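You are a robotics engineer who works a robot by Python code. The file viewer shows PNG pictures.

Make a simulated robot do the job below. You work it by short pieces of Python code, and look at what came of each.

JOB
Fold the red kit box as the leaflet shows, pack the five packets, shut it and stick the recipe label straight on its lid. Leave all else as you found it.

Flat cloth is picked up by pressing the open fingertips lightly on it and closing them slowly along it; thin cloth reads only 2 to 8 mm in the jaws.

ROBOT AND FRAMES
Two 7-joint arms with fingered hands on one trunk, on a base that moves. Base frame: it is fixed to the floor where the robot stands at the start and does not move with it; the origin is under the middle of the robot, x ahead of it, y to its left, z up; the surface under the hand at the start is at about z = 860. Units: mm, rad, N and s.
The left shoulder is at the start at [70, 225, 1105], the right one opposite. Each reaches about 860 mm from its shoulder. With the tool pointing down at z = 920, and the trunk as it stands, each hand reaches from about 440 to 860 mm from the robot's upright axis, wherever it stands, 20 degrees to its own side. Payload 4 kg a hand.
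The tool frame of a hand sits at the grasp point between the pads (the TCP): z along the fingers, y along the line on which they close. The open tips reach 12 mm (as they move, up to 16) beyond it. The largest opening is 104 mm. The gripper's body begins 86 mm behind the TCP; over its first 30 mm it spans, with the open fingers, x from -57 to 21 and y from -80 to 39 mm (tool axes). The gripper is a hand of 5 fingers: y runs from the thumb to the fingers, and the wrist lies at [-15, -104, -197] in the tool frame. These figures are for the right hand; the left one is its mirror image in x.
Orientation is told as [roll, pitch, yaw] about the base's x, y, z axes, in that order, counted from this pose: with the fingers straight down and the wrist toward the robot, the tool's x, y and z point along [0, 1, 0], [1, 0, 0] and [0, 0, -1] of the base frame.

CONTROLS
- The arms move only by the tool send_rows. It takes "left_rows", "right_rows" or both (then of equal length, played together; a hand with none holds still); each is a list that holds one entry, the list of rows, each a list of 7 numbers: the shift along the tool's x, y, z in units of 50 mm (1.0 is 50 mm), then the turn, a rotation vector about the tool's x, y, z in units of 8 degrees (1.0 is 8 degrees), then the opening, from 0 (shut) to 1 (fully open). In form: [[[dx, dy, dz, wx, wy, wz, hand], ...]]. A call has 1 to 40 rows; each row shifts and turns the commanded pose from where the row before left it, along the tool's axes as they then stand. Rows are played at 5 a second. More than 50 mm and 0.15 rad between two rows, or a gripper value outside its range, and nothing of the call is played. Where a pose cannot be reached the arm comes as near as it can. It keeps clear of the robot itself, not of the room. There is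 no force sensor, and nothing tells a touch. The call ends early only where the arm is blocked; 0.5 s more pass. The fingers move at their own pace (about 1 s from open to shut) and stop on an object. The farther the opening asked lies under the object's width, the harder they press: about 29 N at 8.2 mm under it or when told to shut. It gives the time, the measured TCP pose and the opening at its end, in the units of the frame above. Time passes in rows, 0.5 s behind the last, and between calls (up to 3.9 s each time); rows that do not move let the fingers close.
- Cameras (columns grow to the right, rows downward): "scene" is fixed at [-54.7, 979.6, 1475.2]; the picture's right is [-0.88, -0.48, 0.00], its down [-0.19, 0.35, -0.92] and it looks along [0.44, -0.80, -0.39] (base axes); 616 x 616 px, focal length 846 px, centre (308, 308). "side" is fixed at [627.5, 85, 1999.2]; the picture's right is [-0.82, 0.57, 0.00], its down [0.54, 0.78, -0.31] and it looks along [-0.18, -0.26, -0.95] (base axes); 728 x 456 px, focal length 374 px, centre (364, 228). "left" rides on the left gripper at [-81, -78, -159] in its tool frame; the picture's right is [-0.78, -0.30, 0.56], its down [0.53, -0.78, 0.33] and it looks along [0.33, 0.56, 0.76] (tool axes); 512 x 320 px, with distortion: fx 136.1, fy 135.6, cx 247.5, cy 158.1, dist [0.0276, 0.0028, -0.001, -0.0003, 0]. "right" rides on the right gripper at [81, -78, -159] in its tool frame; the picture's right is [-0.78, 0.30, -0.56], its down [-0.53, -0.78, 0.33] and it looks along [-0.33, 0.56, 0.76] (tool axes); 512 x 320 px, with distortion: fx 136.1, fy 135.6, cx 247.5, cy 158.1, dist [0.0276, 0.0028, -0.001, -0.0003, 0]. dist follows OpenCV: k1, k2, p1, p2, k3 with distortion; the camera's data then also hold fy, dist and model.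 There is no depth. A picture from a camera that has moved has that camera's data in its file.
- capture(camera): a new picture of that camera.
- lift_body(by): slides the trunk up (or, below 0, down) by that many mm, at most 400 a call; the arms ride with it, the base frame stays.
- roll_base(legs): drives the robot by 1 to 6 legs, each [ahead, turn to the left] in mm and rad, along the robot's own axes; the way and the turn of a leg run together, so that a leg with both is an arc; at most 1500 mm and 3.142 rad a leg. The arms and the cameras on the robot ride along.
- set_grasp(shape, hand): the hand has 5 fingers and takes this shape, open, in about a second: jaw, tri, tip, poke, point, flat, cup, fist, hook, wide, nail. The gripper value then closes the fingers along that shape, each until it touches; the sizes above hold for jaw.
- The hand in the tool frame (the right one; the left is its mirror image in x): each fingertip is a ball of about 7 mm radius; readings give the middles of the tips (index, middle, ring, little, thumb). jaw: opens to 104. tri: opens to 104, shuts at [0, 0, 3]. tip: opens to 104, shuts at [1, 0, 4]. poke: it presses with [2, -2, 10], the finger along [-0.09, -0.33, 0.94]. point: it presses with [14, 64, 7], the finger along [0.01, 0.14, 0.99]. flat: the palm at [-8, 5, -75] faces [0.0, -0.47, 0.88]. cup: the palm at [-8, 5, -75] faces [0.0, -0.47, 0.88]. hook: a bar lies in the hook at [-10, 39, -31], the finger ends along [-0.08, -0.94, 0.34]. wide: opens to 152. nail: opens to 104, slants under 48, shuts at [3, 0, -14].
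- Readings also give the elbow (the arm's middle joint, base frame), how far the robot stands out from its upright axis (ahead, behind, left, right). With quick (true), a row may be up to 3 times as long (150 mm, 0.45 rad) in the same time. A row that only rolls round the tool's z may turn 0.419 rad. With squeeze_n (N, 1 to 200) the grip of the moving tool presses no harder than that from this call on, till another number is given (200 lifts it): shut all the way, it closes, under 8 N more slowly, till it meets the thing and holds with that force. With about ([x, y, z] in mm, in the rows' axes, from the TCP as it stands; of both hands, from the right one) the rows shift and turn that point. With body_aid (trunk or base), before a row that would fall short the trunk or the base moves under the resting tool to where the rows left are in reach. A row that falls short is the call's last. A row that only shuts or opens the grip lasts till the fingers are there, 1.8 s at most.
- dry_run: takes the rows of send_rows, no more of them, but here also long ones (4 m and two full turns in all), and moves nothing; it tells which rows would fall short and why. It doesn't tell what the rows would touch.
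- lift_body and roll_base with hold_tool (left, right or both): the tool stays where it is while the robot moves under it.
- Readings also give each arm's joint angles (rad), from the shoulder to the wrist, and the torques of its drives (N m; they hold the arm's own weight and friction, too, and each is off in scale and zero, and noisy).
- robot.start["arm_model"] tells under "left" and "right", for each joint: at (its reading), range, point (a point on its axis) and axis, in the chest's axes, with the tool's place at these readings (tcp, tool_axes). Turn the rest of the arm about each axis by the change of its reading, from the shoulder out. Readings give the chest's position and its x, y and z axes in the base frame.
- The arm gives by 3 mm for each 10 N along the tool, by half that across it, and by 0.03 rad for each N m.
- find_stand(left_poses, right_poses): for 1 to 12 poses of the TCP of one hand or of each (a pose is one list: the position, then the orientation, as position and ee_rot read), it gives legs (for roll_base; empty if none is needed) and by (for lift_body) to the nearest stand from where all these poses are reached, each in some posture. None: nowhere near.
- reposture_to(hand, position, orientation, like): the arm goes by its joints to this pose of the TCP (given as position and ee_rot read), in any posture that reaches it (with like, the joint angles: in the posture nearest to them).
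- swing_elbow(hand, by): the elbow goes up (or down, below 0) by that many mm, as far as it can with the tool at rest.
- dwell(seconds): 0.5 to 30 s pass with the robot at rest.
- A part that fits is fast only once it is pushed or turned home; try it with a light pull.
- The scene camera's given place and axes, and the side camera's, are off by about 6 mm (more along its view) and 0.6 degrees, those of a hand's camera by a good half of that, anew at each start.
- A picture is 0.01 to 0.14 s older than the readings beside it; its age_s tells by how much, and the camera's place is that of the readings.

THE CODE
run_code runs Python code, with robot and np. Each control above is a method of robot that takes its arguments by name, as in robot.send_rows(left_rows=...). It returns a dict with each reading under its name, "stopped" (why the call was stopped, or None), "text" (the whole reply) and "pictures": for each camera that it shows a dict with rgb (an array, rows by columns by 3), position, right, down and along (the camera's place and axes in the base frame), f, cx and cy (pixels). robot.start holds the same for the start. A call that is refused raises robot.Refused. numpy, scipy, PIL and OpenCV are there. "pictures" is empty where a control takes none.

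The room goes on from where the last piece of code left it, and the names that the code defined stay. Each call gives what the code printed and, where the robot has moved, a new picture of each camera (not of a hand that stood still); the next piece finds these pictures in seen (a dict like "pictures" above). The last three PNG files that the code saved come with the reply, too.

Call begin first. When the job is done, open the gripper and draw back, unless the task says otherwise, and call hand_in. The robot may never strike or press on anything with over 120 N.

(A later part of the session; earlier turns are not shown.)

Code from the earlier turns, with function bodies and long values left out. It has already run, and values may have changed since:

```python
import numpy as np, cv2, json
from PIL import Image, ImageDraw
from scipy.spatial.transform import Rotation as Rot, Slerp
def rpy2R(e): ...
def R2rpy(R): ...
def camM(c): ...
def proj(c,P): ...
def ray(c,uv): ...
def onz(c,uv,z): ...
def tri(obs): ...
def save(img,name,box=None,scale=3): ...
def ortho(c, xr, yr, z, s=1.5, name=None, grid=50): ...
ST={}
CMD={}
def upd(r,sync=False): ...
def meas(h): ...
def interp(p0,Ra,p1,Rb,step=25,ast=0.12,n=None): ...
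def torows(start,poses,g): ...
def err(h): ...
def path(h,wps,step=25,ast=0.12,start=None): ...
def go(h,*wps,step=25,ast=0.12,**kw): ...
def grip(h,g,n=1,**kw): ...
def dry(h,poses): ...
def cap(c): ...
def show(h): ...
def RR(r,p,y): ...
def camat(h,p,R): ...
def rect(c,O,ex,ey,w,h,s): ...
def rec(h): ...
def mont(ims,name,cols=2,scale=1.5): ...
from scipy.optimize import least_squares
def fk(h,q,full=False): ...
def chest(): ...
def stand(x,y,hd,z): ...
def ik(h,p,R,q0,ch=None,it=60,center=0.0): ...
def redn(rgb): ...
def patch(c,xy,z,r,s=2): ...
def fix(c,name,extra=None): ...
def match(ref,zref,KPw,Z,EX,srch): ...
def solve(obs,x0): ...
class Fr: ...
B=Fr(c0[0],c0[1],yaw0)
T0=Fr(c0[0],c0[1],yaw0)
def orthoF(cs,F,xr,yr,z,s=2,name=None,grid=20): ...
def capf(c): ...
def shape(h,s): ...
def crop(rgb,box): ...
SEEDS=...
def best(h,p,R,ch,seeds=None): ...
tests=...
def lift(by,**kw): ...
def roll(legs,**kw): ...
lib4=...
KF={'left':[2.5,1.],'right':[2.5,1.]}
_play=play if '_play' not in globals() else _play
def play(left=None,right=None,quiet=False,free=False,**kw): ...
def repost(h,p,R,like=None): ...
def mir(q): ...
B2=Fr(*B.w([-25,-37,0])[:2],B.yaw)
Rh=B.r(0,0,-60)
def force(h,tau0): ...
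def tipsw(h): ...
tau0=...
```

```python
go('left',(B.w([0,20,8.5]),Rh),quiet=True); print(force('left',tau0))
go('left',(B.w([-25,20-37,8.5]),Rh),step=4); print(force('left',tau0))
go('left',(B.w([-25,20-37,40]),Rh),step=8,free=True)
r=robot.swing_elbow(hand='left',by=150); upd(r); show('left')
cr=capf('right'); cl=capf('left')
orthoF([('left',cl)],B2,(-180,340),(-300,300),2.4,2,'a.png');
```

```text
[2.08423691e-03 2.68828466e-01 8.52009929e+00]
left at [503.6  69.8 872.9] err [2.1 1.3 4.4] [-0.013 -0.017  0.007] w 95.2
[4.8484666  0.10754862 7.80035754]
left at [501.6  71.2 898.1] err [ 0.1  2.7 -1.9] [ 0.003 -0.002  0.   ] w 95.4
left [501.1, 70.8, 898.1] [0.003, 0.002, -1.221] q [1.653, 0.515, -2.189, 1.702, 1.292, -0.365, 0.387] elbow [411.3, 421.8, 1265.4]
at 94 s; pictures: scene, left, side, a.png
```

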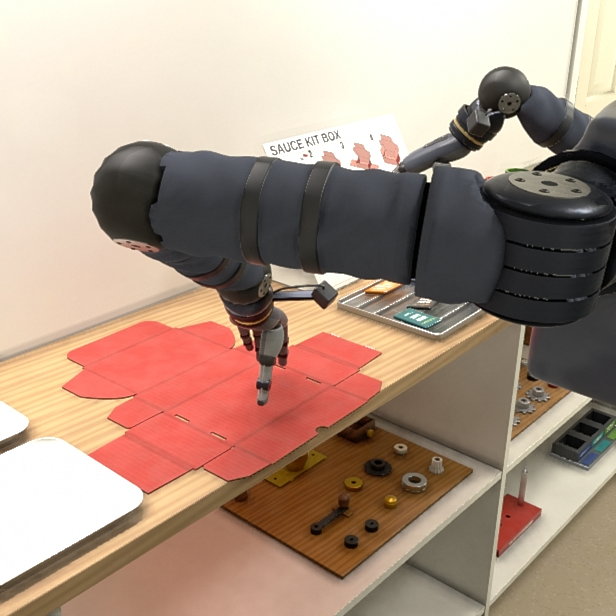

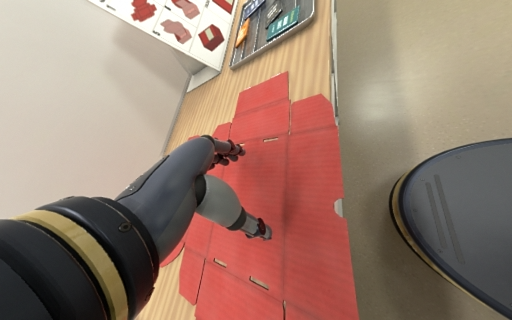

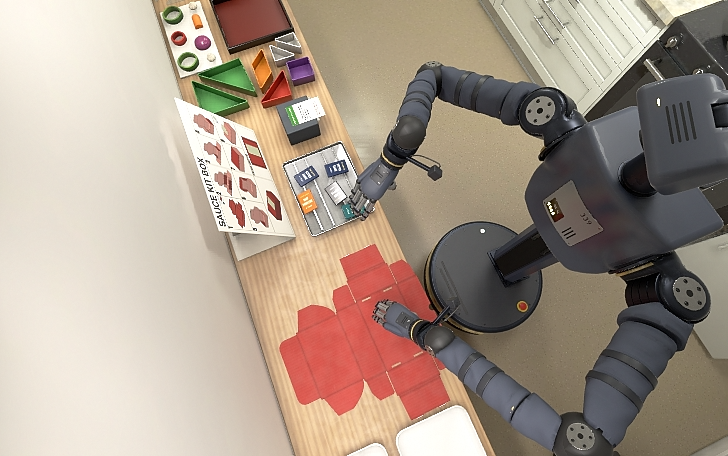

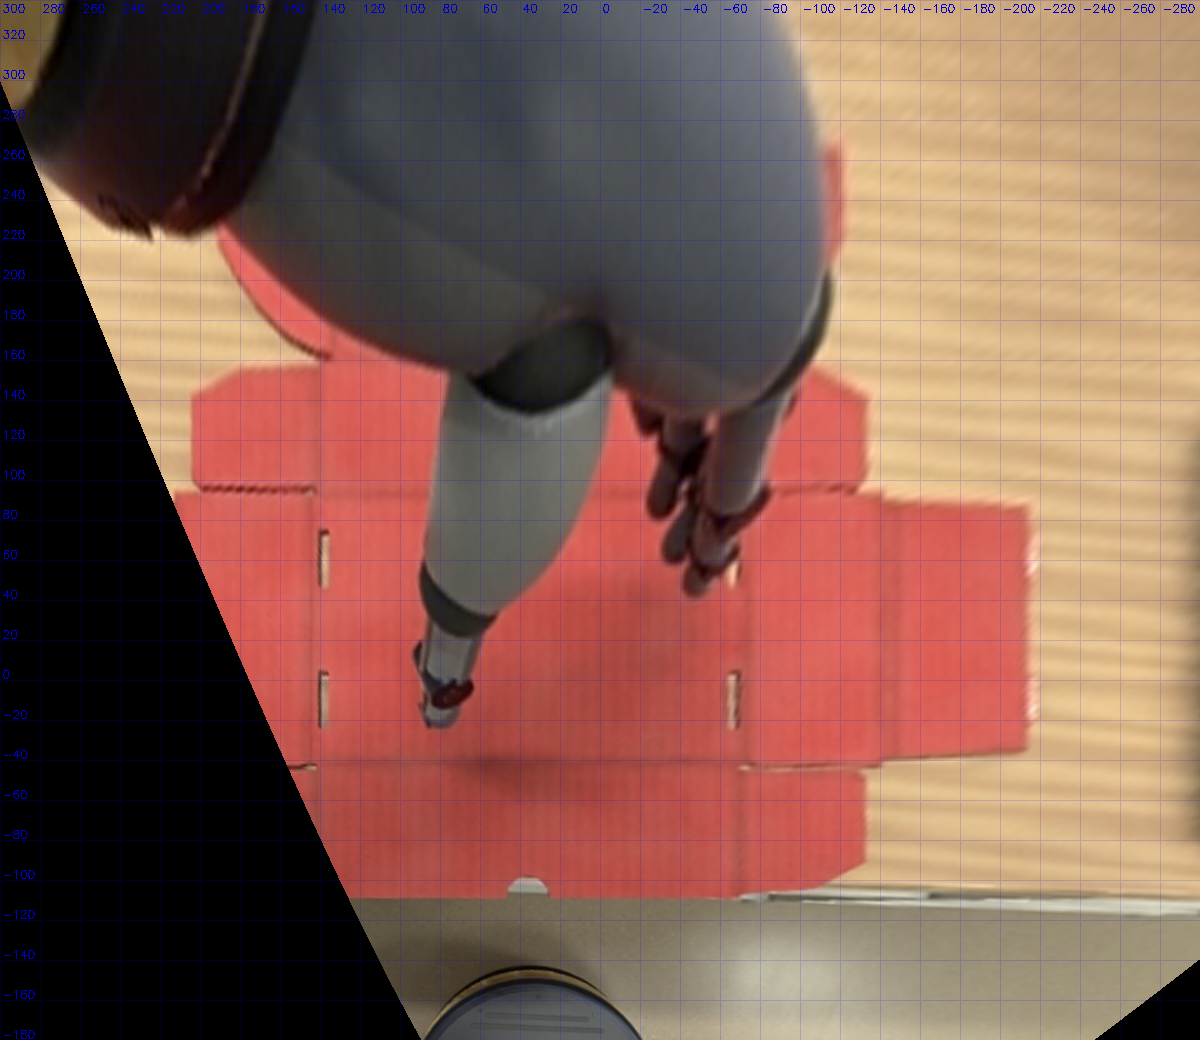

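```python
def at(F,pt,R,tip): return F.w(pt)-R@np.array(tip,float)   # TCP such that tool point 'tip' lies at pt
go('left',(B.w([-20,40,70]),Rh),free=True)
shape('left','flat')
Rf=B.r(0,-15,-20); tipF=[11,103,-15]
go('left',(at(B,[55,10,60],Rf,tipF),Rf),free=True)
go('left',(at(B,[55,10,20],Rf,tipF),Rf),free=True,step=10)
print(np.round(B.b(tipsw('left')),1))
def press(h,p0,R,d,dists,Fmax,verbose=True):
    d=np.array(d,float); tau0=None
    for s_ in dists:
        go(h,(p0+d*s_,R),quiet=True,step=4)
        if tau0 is None: tau0=np.array(ST[h+'_joint torques'])
        F=force(h,tau0)
        if verbose: print(s_,err(h)[0],np.round(B.R.T@F,1))
        if -F@d>Fmax: break
    return tau0,s_
tau0,s_=press('left',at(B,[55,10,20],Rf,tipF),Rf,[0,0,-1],[4,7,9,11,13,15,17,19],4)
print(np.round(B.b(tipsw('left')),1))
go('left',(CMD['left'][0]+B.R@[-25,-37,0],Rf),step=4); print(B.R.T@force('left',tau0))
go('left',(CMD['left'][0]+[0,0,30],Rf),step=8,free=True)
cl=capf('left')
orthoF([('left',cl)],B2,(-180,340),(-300,300),2.4,2,'a.png');
```

```text
left at [517.  126.3 928.2] err [ 0.7  2.5 -1.8] [ 0.001 -0.003  0.   ] w 95.4
left at [495.8 119.8 879.4] err [-0.8  0.3  0.5] [-0.003 -0.002 -0.002] w 0.2
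left at [495.2 119.5 839.2] err [-1.4  0.   0.3] [ 0.004  0.002 -0.002] w 0.2
[[ 35.9  -6.8  23.9]
 [ 55.6   8.3  24.7]
 [ 53.2  32.5  27.2]
 [ 38.4  62.2  34.1]
 [-13.8 -20.4  39.3]]
4 [0.6 1.3 1.3] [0. 0. 0.]
7 [0.6 1.2 1.4] [-2.6  2.4  2.5]
9 [0.1 0.2 0.9] [-0.8  0.8  1. ]
11 [0.2 1.7 0.6] [-4.2  3.7  5.5]
[[ 37.2  -4.9  13.2]
 [ 56.8  10.1  14. ]
 [ 54.4  34.3  16.6]
 [ 39.6  64.   23.5]
 [-12.6 -18.6  28.5]]
left at [465.4  87.3 827.6] err [-0.2 -0.1 -0.3] [ 0.005  0.001 -0.003] w 0.2
[-0.61419271  1.69018883  0.60548925]
left at [465.   88.5 858.2] err [-0.6  1.1  0.3] [ 0.005  0.001 -0.003] w 0.2
at 110 s; pictures: scene, left, side, a.png
```

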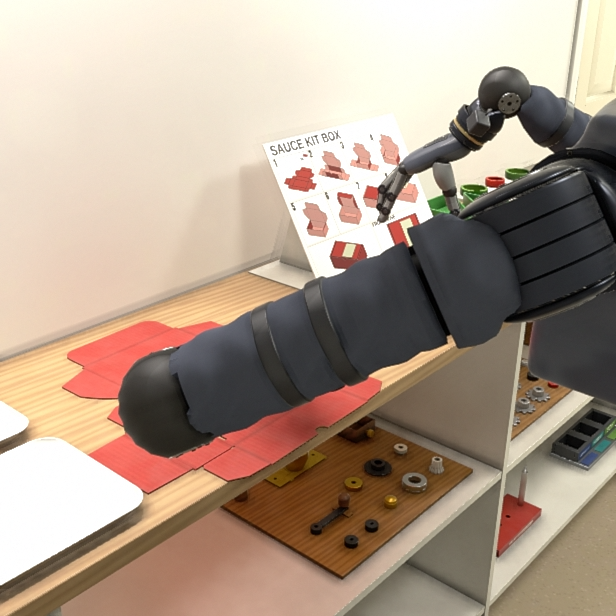

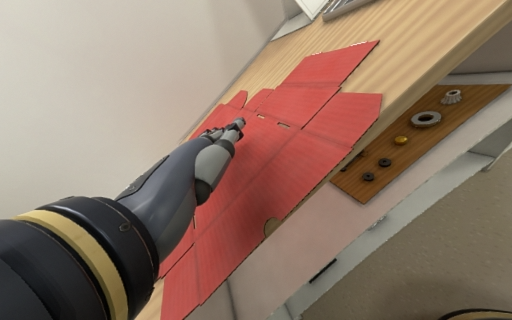

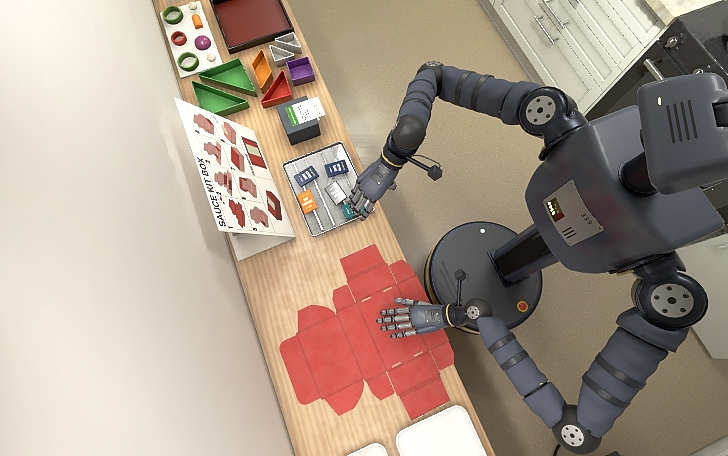

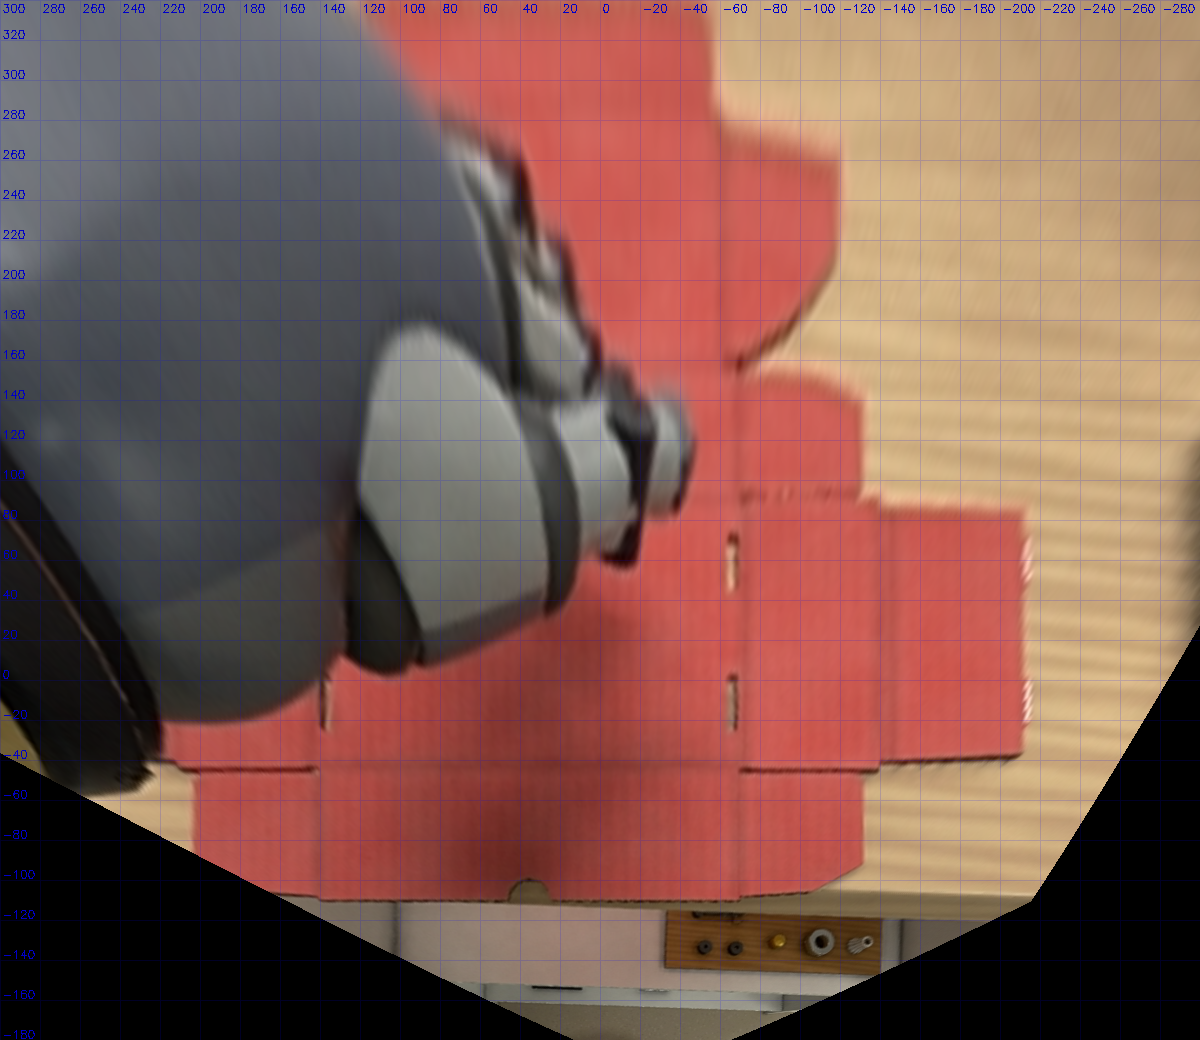

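```python
print(ST['left_fingertips'])
tipF=np.array(ST['left_fingertips'][1])
go('left',(at(B,[60,10,20],Rf,tipF),Rf),free=True,step=10)
tau0,s_=press('left',at(B,[60,10,20],Rf,tipF),Rf,[0,0,-1],[4,8,11,14,16],99)
print(np.round(B.b(tipsw('left')),1))
go('left',(CMD['left'][0]+B.R@[-25,-37,0],Rf),step=4); print(B.R.T@force('left',tau0))
go('left',(CMD['left'][0]+[0,0,30],Rf),step=8,free=True)
cl=capf('left')
orthoF([('left',cl)],B2,(-180,340),(-300,300),2.4,2,'a.png');
```

```text
[[-10.3, 93.3, -21.6], [10.6, 106.3, -19.0], [32.5, 96.7, -24.1], [55.3, 75.1, -36.8], [-40.2, 56.6, -47.3]]
left at [499.5 120.6 834.5] err [-0.4  0.6  0.4] [-0.002 -0.001 -0.004] w 0.2
4 [ 0.6 -0.   1.9] [0. 0. 0.]
8 [0.5 1.3 1. ] [-0.6  0.4  1. ]
11 [-0.7  0.5  0.5] [ 1.7 -1.2  0.2]
14 [ 0.7 -0.2 -0. ] [ 1.7 -0.8  2. ]
16 [0.3 0.3 1.5] [-0.3 -0.1  3.1]
[[ 42.1  -7.5  12.8]
 [ 60.4  10.5   8.2]
 [ 57.3  34.6   8.8]
 [ 42.4  64.3  15.2]
 [ -9.8 -18.3  20.4]]
left at [470.3  89.1 820.1] err [1.5 1.2 2. ] [-0.01  -0.012  0.002] w 0.0
[4.43657024 0.83585028 2.86951356]
left at [468.2  87.1 846.2] err [-0.6 -0.8 -1.9] [-0.004  0.001 -0.005] w 0.0
at 119 s; pictures: scene, left, side, a.png
```

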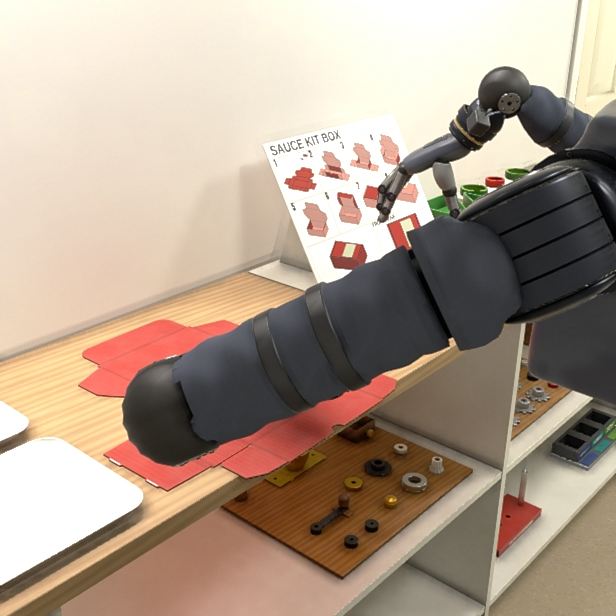

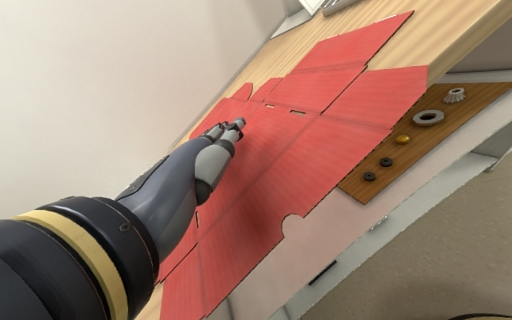

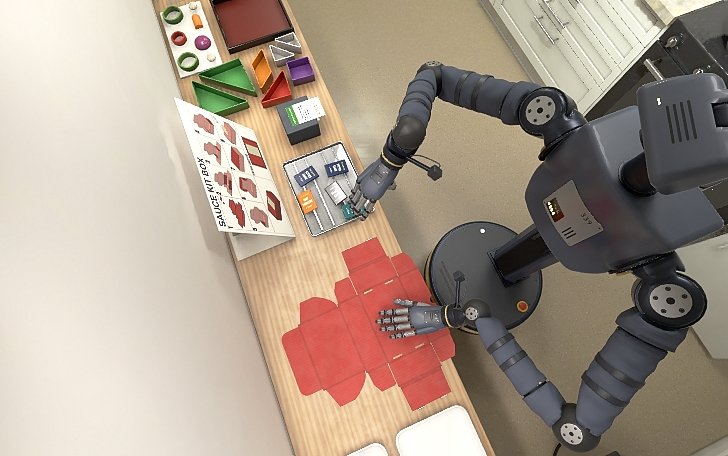

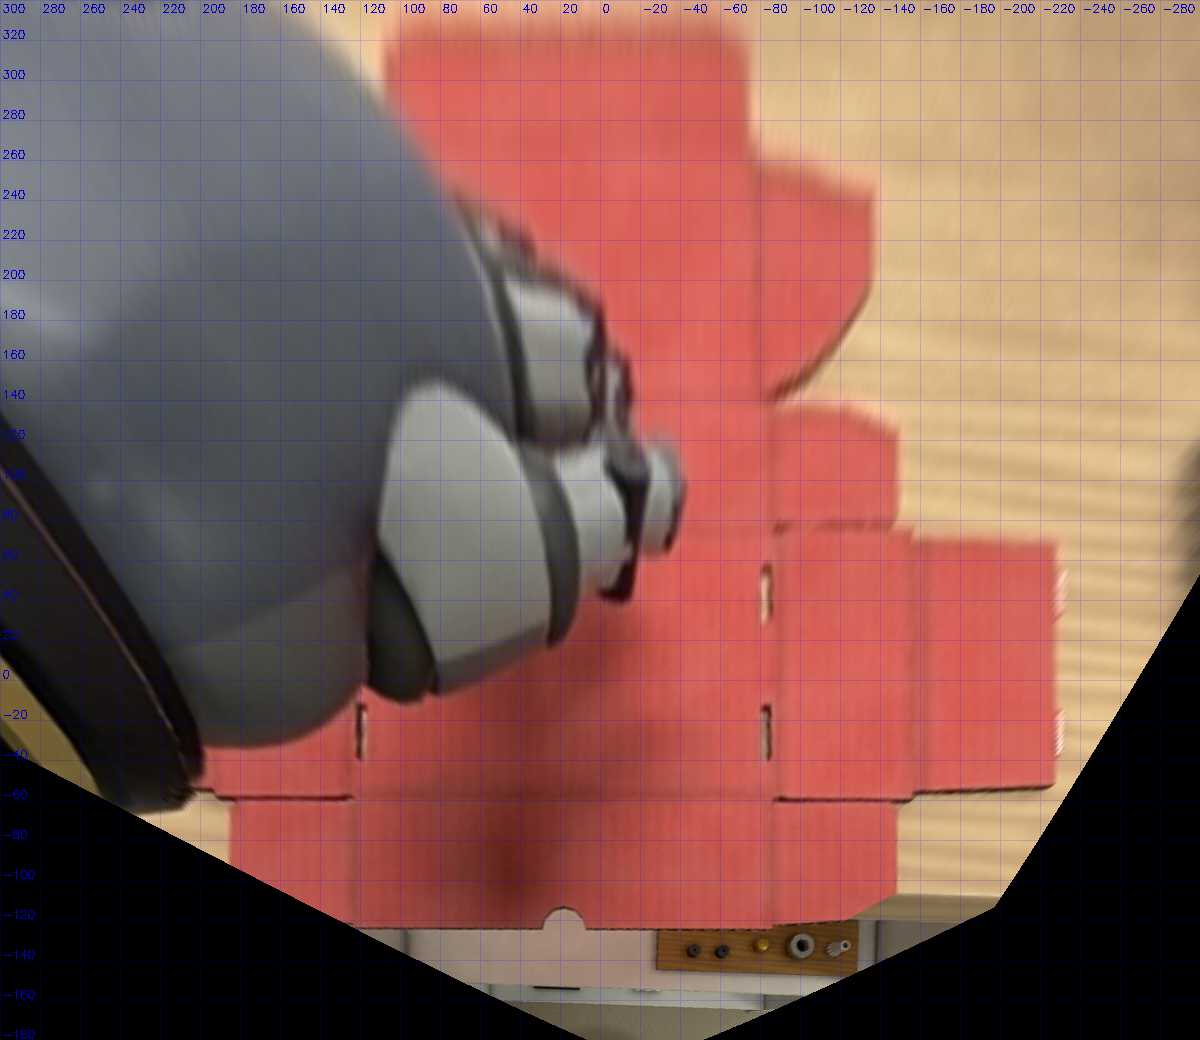

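```python
lib5=r'''
ZM=1.4
def _m(poly): return [(x,-y) for x,y in poly][::-1]
PAN={}
def addp(n,par,hp,out,poly): PAN[n]=dict(par=par,hp=None if hp is None else np.array([hp[0],hp[1],ZM]),out=None if out is None else np.array([out[0],out[1],0.]),poly=np.c_[np.array(poly,float),np.full(len(poly),ZM)])
addp('base',None,None,None,[(-67,-108),(67,-108),(67,108),(-67,108)])
addp('F','base',(-67,0),(-1,0),[(-67,105.5),(-133,105.5),(-133,10),(-126,7),(-123,0),(-126,-7),(-133,-10),(-133,-105.5),(-67,-105.5)])
addp('K','base',(67,0),(1,0),[(67,-105.5),(134,-105.5),(134,105.5),(67,105.5)])
addp('lid','K',(134,0),(1,0),[(134,-98),(264,-98),(264,98),(134,98)])
addp('tuck','lid',(264,0),(1,0),[(264,-92.5),(305,-92.5),(319,-87),(326,-72),(326,72),(319,87),(305,92.5),(264,92.5)])
for sfx,sg in(('L',1),('R',-1)):
    f=(lambda p:p) if sg>0 else _m
    addp('fe'+sfx,'F',(0,105.5*sg),(0,sg),f([(-70,105.5),(-70,162),(-75,167.5),(-115,167.5),(-128,143),(-131,105.5)]))
    addp('ke'+sfx,'K',(0,105.5*sg),(0,sg),f([(70,105.5),(132,105.5),(129,143),(116,167.5),(75,167.5),(70,162)]))
    addp('w'+sfx,'lid',(0,98*sg),(0,sg),f([(138,98),(257,98),(237,155),(193,155),(170,141),(152,127),(141,113)]))
    addp('o'+sfx,'base',(0,108*sg),(0,sg),f([(-68,108),(68,108),(68,176),(-68,176)]))
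    addp('r'+sfx,'o'+sfx,(0,176*sg),(0,sg),f([(-64,176),(64,176),(64,182.5),(-64,182.5)]))
    addp('i'+sfx,'r'+sfx,(0,182.5*sg),(0,sg),f([(-64,182.5),(64,182.5),(61,247.5),(-61,247.5)]))
ANG={n:0. for n in PAN if n!='base'}
def xf(ang):
    X={'base':(np.eye(3),np.zeros(3))}
    for n,p in PAN.items():
        if n=='base': continue
        R,t=X[p['par']]; ax=np.cross(p['out'],[0,0,1.]); Ri=Rot.from_rotvec(ax*np.radians(ang[n])).as_matrix()
        X[n]=(R@Ri,R@(p['hp']-Ri@p['hp'])+t)
    return X
def bp(n,pt,ang=None,**over):
    a=dict(ang or ANG); a.update(over); R,t=xf(a)[n]; pt=np.array(pt,float)
    if len(pt)==2: pt=np.r_[pt,0]
    return R@(pt+[0,0,ZM])+t
def polys(F,ang): 
    X=xf(ang); return {n:F.w(p['poly']@X[n][0].T+X[n][1]) for n,p in PAN.items()}
def dens(P,d=8):
    out=[]
    for a,b in zip(P,np.roll(P,-1,0)):
        n=max(1,int(np.linalg.norm(b-a)/d)); out+=[a+(b-a)*k/n for k in range(n)]
    return np.array(out)
def view(c,F=None,ang=None,box=None,scale=None,wire=True,name=None,pad=15,pts=None,gain=True,only=None,size=760):
    F=F or B; ang=ang or ANG; PP=polys(F,ang); H,W=c['rgb'].shape[:2]
    if box is None:
        u=np.vstack([proj(c,dens(P,20)) for n,P in PP.items() if only is None or n in only]); u=u[(u[:,0]>-50)&(u[:,0]<W+50)&(u[:,1]>-50)&(u[:,1]<H+50)]
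        box=(max(0,u[:,0].min()-pad),max(0,u[:,1].min()-pad),min(W,u[:,0].max()+pad),min(H,u[:,1].max()+pad)) if len(u) else (0,0,W,H)
    box=tuple(int(b) for b in box)
    if scale is None: scale=size/max(box[2]-box[0],box[3]-box[1])
    im=Image.fromarray(c['rgb']).crop(box); im=np.array(im.resize((int(im.width*scale),int(im.height*scale)),Image.BICUBIC))
    T=lambda u:(u+0.5-np.array(box[:2]))*scale-0.5
    if wire:
        ov=im.copy()
        for n,P in PP.items():
            if only is not None and n not in only: continue
            u=proj(c,dens(P)); ok=(np.abs(u-[W/2,H/2])<[W*.8,H*.8]).all(1); u=T(u)
            for k in range(len(u)):
                if ok[k] and ok[k-1]: cv2.line(ov,tuple((u[k-1]*16).astype(int)),tuple((u[k]*16).astype(int)),(0,255,255),1,cv2.LINE_AA,4)
        im=cv2.addWeighted(im,.4,ov,.6,0)
    if pts is not None:
        for u in T(proj(c,np.atleast_2d(pts))): cv2.circle(im,tuple(u.astype(int)),3,(0,255,0),-1)
    cv2.putText(im,'%s x%.2f'%(box,scale),(2,12),0,.4,(0,0,255),1)
    if name: Image.fromarray(im).save(name)
    return im
def _vis(c,PP,pts,own):
    o=np.array(c['position']); vis=np.ones(len(pts),bool)
    for n,P in PP.items():
        nn=np.cross(P[1]-P[0],P[-1]-P[0]); nn=nn/np.linalg.norm(nn)
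        d=pts-o; den=d@nn; den[np.abs(den)<1e-9]=1e-9; t=((P[0]-o)@nn)/den; Xp=o+d*t[:,None]
        e1=P[1]-P[0]; e1/=np.linalg.norm(e1); e2=np.cross(nn,e1)
        q=np.c_[(Xp-P[0])@e1,(Xp-P[0])@e2]; pl=np.c_[(P-P[0])@e1,(P-P[0])@e2]
        ins=np.zeros(len(q),bool)
        for a,b in zip(pl,np.roll(pl,-1,0)):
            cond=((a[1]>q[:,1])!=(b[1]>q[:,1]))&(q[:,0]<(b[0]-a[0])*(q[:,1]-a[1])/(b[1]-a[1]+1e-12)+a[0]); ins^=cond
        vis&=~(ins&(t>0)&((1-t)*np.linalg.norm(d,axis=1)>4)&(own!=n))
    return vis
def _samples(d=7):
    S_=[]
    for n,p in PAN.items():
        if n=='base': continue
        P=p['poly']
        for a,b in zip(P,np.roll(P,-1,0)):
            L=np.linalg.norm(b-a); k=max(1,int(L/d))
            hinge=abs((a-p['hp'])@p['out'])<.1 and abs((b-p['hp'])@p['out'])<.1
            ch=[m for m,q in PAN.items() if q['par']==n and abs((a-q['hp'])@q['out'])<.1 and abs((b-q['hp'])@q['out'])<.1]
            if ch: continue
            S_+=[(n,a+(b-a)*(j+.5)/k,(b-a)/L,hinge) for j in range(k)]
    return S_
SM=_samples(); SMn=np.array([s[0] for s in SM]); SMp=np.array([s[1] for s in SM]); SMt=np.array([s[2] for s in SM]); SMh=np.array([s[3] for s in SM])
def _sw(F,ang):
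    X=xf(ang); P=np.zeros_like(SMp); T=P.copy()
    for n in ANG:
        m=SMn==n; P[m]=SMp[m]@X[n][0].T+X[n][1]; T[m]=SMt[m]@X[n][0].T
    return F.w(P),T@F.R.T
def fit(cams,free=(),pose=True,F=None,ang=None,rng=(8,5,3,2),commit=True,verbose=True):
    global B
    F=F or B; ang=dict(ang or ANG); free=list(free)
    x=np.r_[F.o[:2],np.degrees(F.yaw),[ang[n] for n in free]]; xi=x.copy()
    def un(x):
        a=dict(ang); a.update(zip(free,x[3:])); return Fr(x[0],x[1],np.radians(x[2])),a
    for c in cams:
        if 'red' not in c: c['red']=redn(c['rgb'])
        c['feat']=cv2.GaussianBlur(np.dstack([c['red'],np.log(c['rgb'][...,0].astype(np.float32)+20)*2.5]),(0,0),0.6)
    for r in rng:
        Fx,a=un(x); P,T=_sw(Fx,a); PP=polys(Fx,a); O=[]
        for c in cams:
            H,W=c['rgb'].shape[:2]; u=proj(c,P); tg=proj(c,P+T)-u; ln=np.linalg.norm(tg,axis=1)+1e-9; nr=np.c_[-tg[:,1],tg[:,0]]/ln[:,None]
            ok=_vis(c,PP,P,SMn)&(u[:,0]>3)&(u[:,0]<W-4)&(u[:,1]>3)&(u[:,1]<H-4)
            ok&=~(SMh&np.array([abs(a[n])<25 for n in SMn]))
            s_=np.arange(-r-2,r+2.01,.25); uv=(u[:,None]+nr[:,None]*s_[None,:,None]).astype(np.float32)
            ft=cv2.remap(c['feat'],uv[...,0],uv[...,1],cv2.INTER_LINEAR); rgb=cv2.remap(np.ascontiguousarray(c['rgb']),uv[...,0],uv[...,1],cv2.INTER_LINEAR).astype(float)
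            g=ft[:,12:-4]-ft[:,4:-12]; rd=np.minimum(ft[:,16:,0],ft[:,:-16,0]); mx=np.maximum(ft[:,16:,0],ft[:,:-16,0])
            sc_=(np.abs(g[...,0])+np.abs(g[...,1])*(rd>.8))*(mx>.8); sc_=sc_*np.exp(-.5*(s_[8:-8]/(r*1.0))**2)
            j=sc_.argmax(1); ii=np.arange(len(j)); ok&=sc_[ii,j]>0.15
            O.append((c,np.where(ok)[0],(u+nr*s_[8:-8][j][:,None])[ok],nr[ok],np.minimum(ln[ok]*2,1)**.5))
        def f(x):
            P,_=_sw(*un(x)); return np.concatenate([((proj(c,P[i])-t)*n).sum(1)*w for c,i,t,n,w in O]+[(x-xi)*np.r_[[.02 if pose else 50]*3,[.02]*len(free)]])
        s=least_squares(f,x,loss='cauchy',f_scale=max(.5,r/4),diff_step=None,max_nfev=15); x=s.x
    Fx,a=un(x)
    if verbose:
        e=np.abs(s.fun[:-len(x)]); nm=np.concatenate([SMn[o[1]] for o in O])
        print('fit',Fx,'in T0',np.round(T0.b(Fx.o)[:2],1),'inl',(e<1).sum(),'/',len(e),{n:(round(a[n],1),int((e[nm==n]<1).sum()),int((nm==n).sum())) for n in free})
    if commit: B=Fx; ANG.update(a)
    return Fx,a
'''
open('lib5.py','w').write(lib5); exec(lib5)
B=Fr(*B2.w([9,19,0])[:2],B2.yaw)
cs_,cd_=fix(seen['scene'],'scene'),fix(seen['side'],'side'); cr=capf('right')
for cc in([cl],[cs_],[cd_],[cr]): fit(cc,commit=False)
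fit([cl,cs_,cd_,cr])
mont([view(c_) for c_ in (cl,cs_,cd_,cr)],'a.png',2,1)
```

```text
fit Fr(510.3,64.9,-10.02deg) in T0 [-15.7 -19. ] inl 180 / 198 {}
fit Fr(512.0,63.2,-10.32deg) in T0 [-13.7 -20.4] inl 168 / 176 {}
fit Fr(510.8,64.7,-10.24deg) in T0 [-15.1 -19.1] inl 293 / 297 {}
fit Fr(512.1,64.7,-10.32deg) in T0 [-13.8 -18.9] inl 242 / 246 {}
fit Fr(511.5,64.3,-10.36deg) in T0 [-14.4 -19.4] inl 868 / 916 {}
at 119 s; pictures: a.png
```

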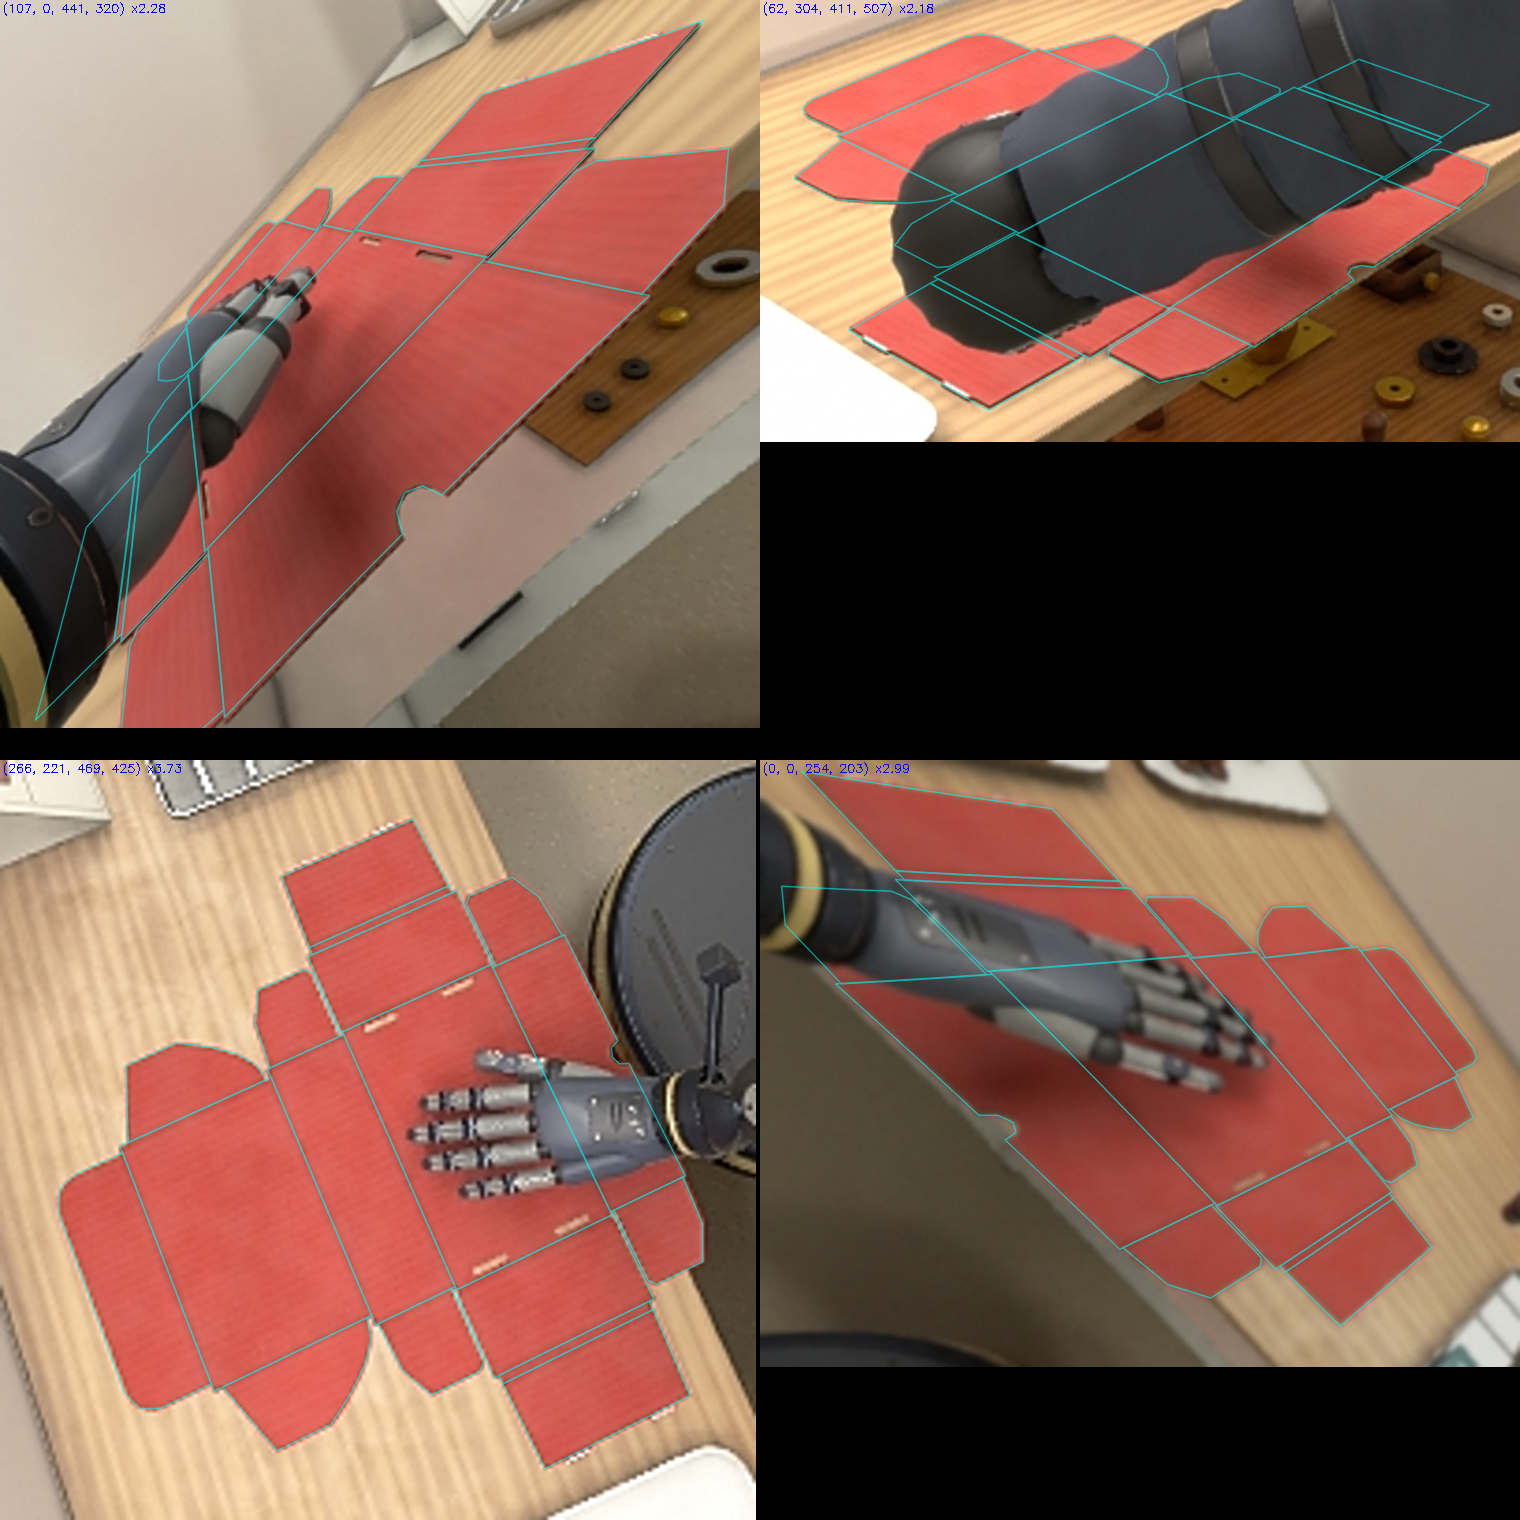

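```python
def look(free=(),pose=True,name='a.png',cams=('left','right','scene','side'),dofit=True,rng=(8,5,3,2),wire=True,**kw):
    global CAMS
    CAMS={n:capf(n) for n in cams}
    if dofit: fit(list(CAMS.values()),free,pose,rng=rng)
    mont([view(c_,wire=wire,**kw) for c_ in CAMS.values()],name,2,1)
Rh=B.r(0,0,-80)
go('left',(B.w([0,40,90]),Rh),free=True)
shape('left','jaw'); shape('right','point')
go('left',(B.w([10,25,22]),Rh),free=True,step=12)
print(ST['left_gripper_width'],ST['left_fingertips'],ST['right_fingertips'])
go('left',(B.w([10,25,9]),Rh),step=4)
tipP={'right':np.array([14,65,-1.]),'left':np.array([-14,65,-1.])}
def Fball(th,s,y,off=8.2): return bp('F',[-67-s,y,-off],F=th)
R1=B.r(0,-60,25)
ps=path('right',[(at(B,[-170,-120,80],B.r(0,-35,25),tipP['right']),B.r(0,-35,25)),(at(B,[-165,-30,-20],R1,tipP['right']),R1)])
print(dry('right',ps))
```

```text
left at [518.5 104.2 949.4] err [-0.2  0.5 -0.6] [0.    0.    0.002] w 0.0
left at [526.1  87.5 881.7] err [ 0.3  0.4 -0.3] [-0.    -0.002  0.004] w 98.5
98.5 [[-5.8, 59.0, 3.6], [11.2, 58.7, 3.6], [26.8, 58.6, 0.0], [43.3, 56.5, -18.4], [-0.1, -58.6, 1.6]] [[13.6, 62.2, 0.2], [-8.3, -7.4, -57.3], [-24.6, -10.2, -62.5], [-36.8, -10.4, -66.4], [17.5, 30.9, -26.4]]
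left at [526.6  86.9 873.1] err [ 0.8 -0.2  4.1] [-0.012 -0.006  0.002] w 97.3
right hand would fall short: row 6, 7, 8, 9, 10, 11 (row 6: joint 4 at its end (1 is at the shoulder); short by 24.0 mm and 0.052 rad; another posture of the arm reaches the last pose; with body_aid the robot looks for a place from which the rows are in reach)
right fingertips at the last pose, as now bent (base frame): [[343.0, 65.0, 837.0], [268.0, 21.0, 806.0], [266.0, 4.0, 806.0], [265.0, -9.0, 808.0], [304.0, 59.0, 824.0]]
at 127 s; pictures: scene, right, left, side
```

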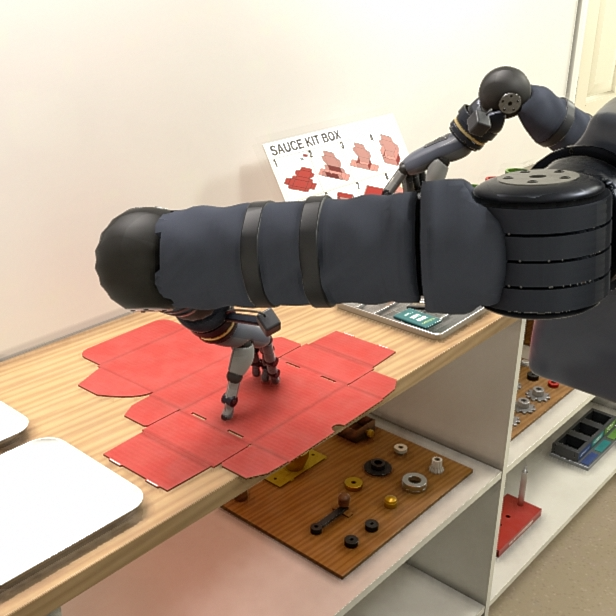

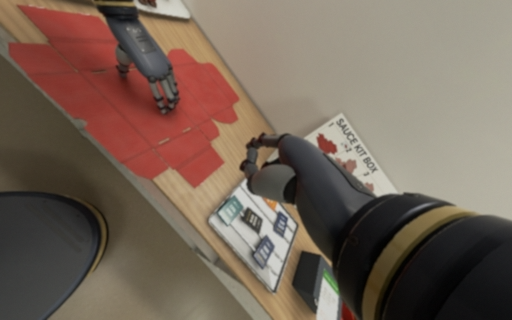

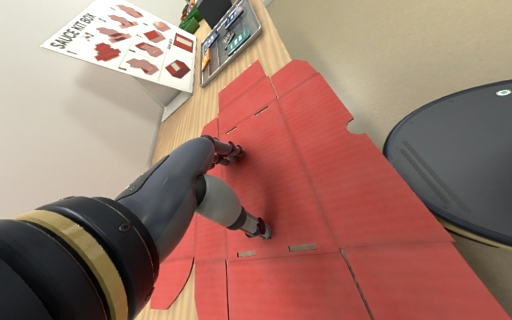

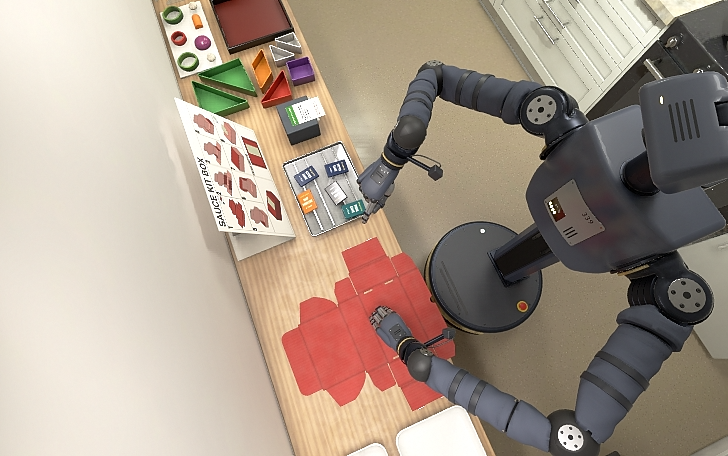

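```python
tipP={'right':np.array([13.6,63,0.]),'left':np.array([-13.6,63,0.])}
def P(h,pt,e,tip=None,g=None,step=None,F=None):
    F=F or B; R=F.r(*e) if len(np.shape(e))==1 else e
    w=(at(F,pt,R,tipP[h] if tip is None else tip),R,g)
    return w+(step,) if step else w
def sgo(h,*wps,step=25,ast=0.12,**kw):
    ps=path(h,wps,step,ast); t=dry(h,ps[::max(1,len(ps)//39+1)]+[ps[-1]] if len(ps)>40 else ps)
    if not t.startswith('every'): print(t); raise RuntimeError('not in reach')
    return play(**{h:ps},**kw)
sgo('right',P('right',[-60,-220,110],(0,-25,25)),P('right',[-130,-130,50],(0,-55,25)),P('right',[-170,-50,15],(0,-60,25)),P('right',[-160,-28,-22],(0,-60,25)),free=True)
sgo('right',P('right',Fball(-15,58,-28),(0,-60,25)),step=8,free=True)
show('right'); print(B.b(tipsw('right')))
look(dofit=False)
```

```text
right at [323.5  46.3 784.4] err [1.5 1.9 1. ] [ 0.001 -0.004  0.002] w 0.0
right at [361.2  36.7 784.8] err [ 0.7 -0.7  0.9] [ 0.002 -0.003  0.004] w 0.0
right [361.2, 36.7, 784.8] [0.003, -1.051, 0.257] q [-0.391, 0.056, -0.356, 1.497, -0.244, 0.588, 0.136] elbow [-112.3, -80.2, 947.4]
[[-120.50688052  -28.69872826  -21.29442819]
 [-187.54916686  -85.44397954  -51.58746862]
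 [-186.00205278 -101.73662278  -53.04562305]
 [-183.95248567 -114.2603185   -51.30025199]
 [-157.12610136  -41.61965193  -35.24227378]]
at 134 s; pictures: scene, right, side, a.png
```

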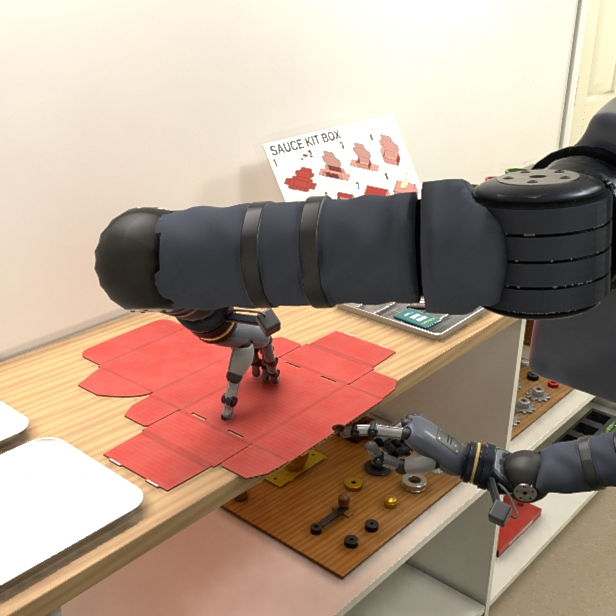

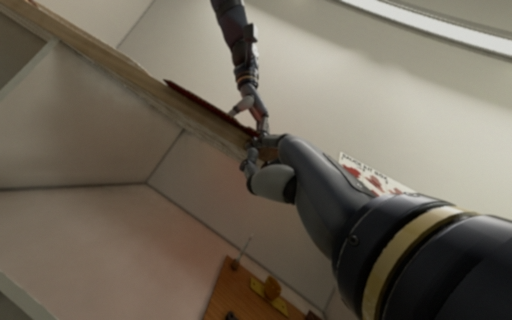

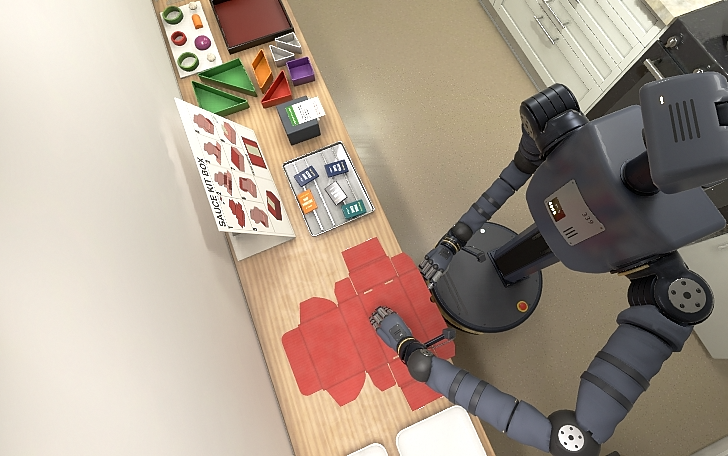

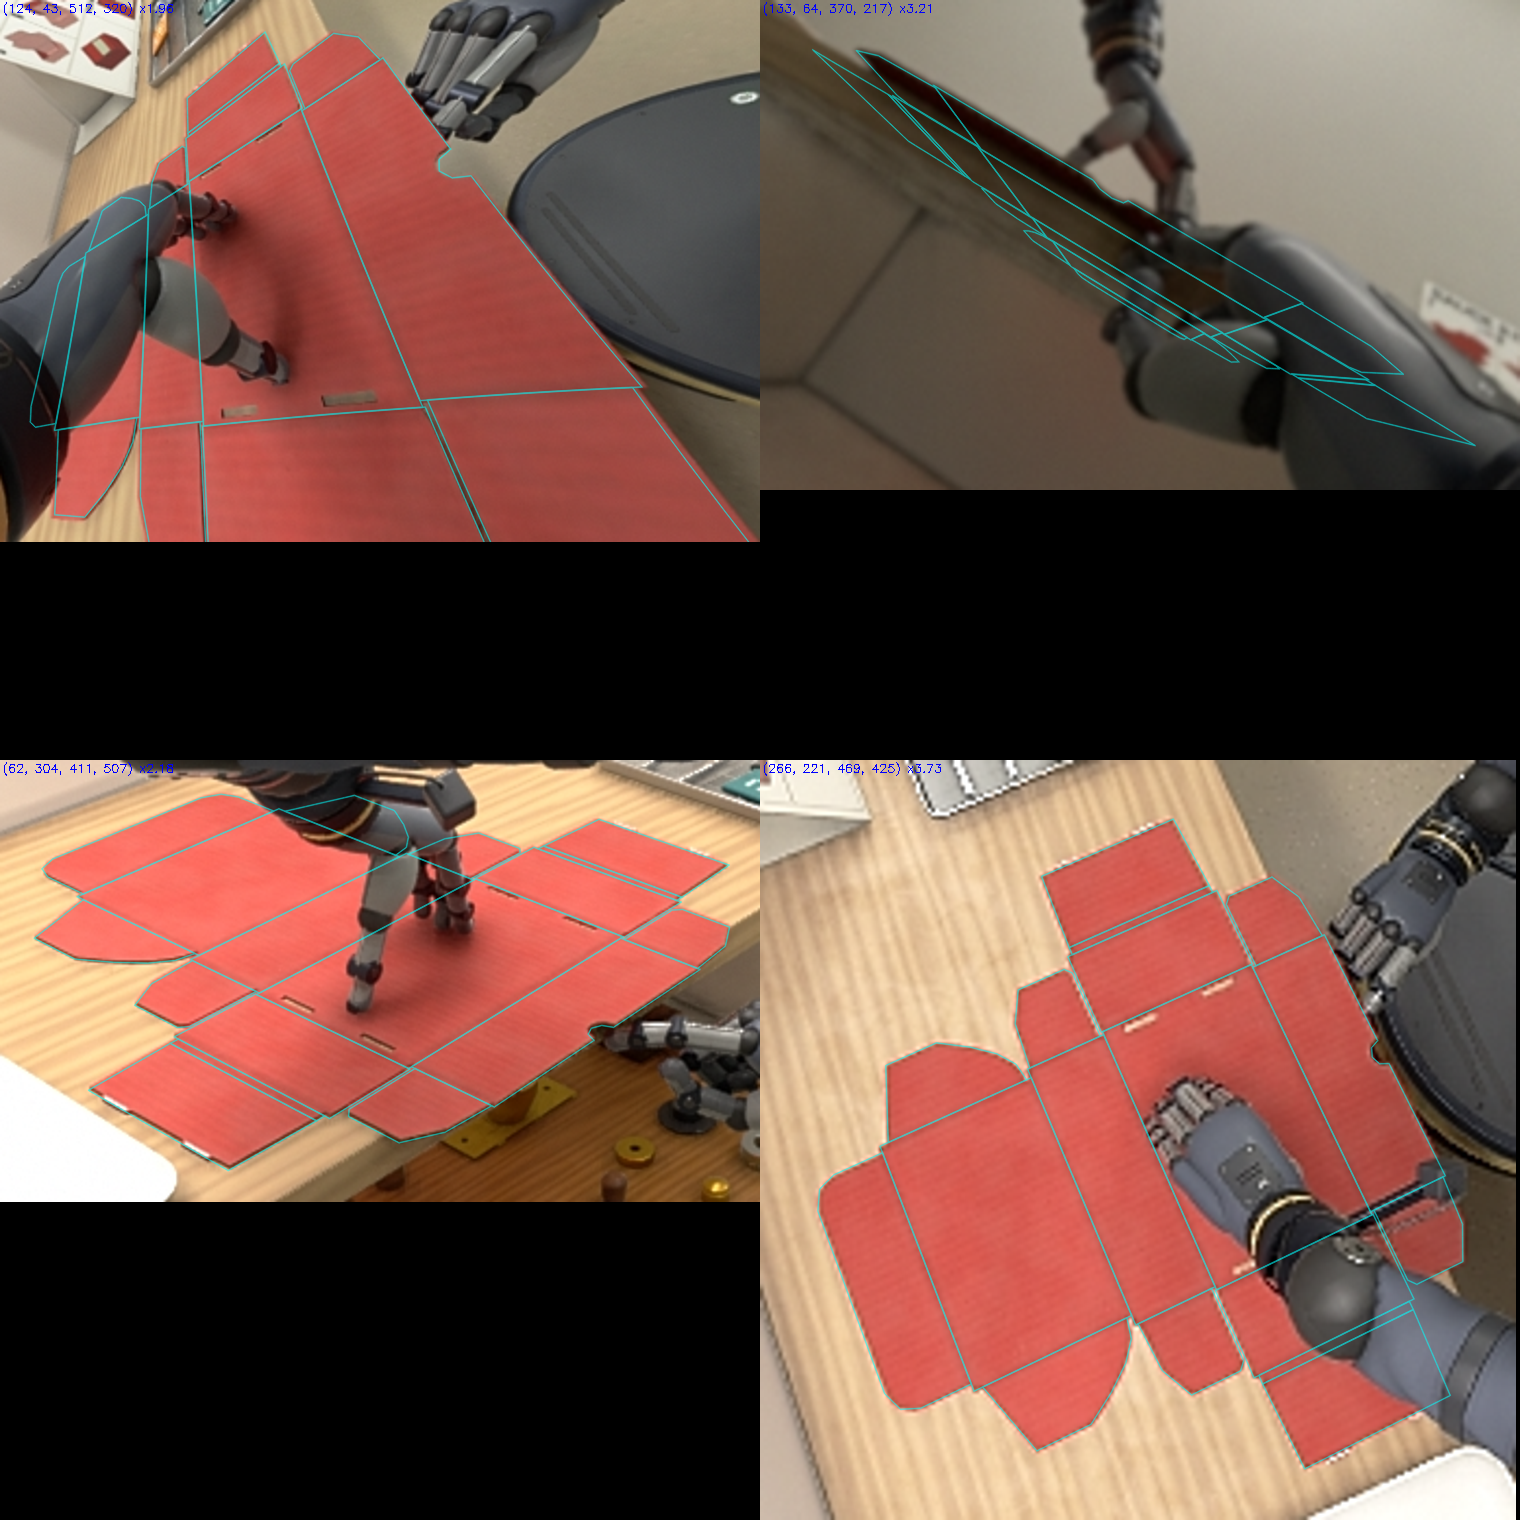

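```python
def Fp(th,s=None,y=-28):
    s=np.interp(th,[0,40],[58,54]) if s is None else s
    return P('right',Fball(th,s,y),(0,np.interp(th,[0,40,100],[-60,-45,-20]),25))
sgo('right',*[Fp(t) for t in range(-10,56,5)],step=6)
ANG['F']=55
look(['F'],name='a.png')
sgo('right',*[Fp(t) for t in range(50,4,-5)],step=6,free=True)
best_=None
ANG['F']=30
look(['F'],name='b.png',rng=(16,12,8,5,3,2))
```

```text
right at [357.6  29.  860.1] err [-1.7 -1.  -1.4] [ 0.002 -0.     0.001] w 95.8
fit Fr(516.6,60.7,-9.74deg) in T0 [ -8.8 -22. ] inl 630 / 843 {'F': (np.float64(50.0), 110, 170)}
right at [360.   30.8 804.1] err [-0.1 -1.6 -0.6] [-0.     0.006 -0.001] w 0.1
fit Fr(514.5,61.1,-9.65deg) in T0 [-10.8 -22. ] inl 674 / 808 {'F': (np.float64(26.8), 100, 149)}
at 145 s; pictures: scene, right, side, a.png, b.png
```

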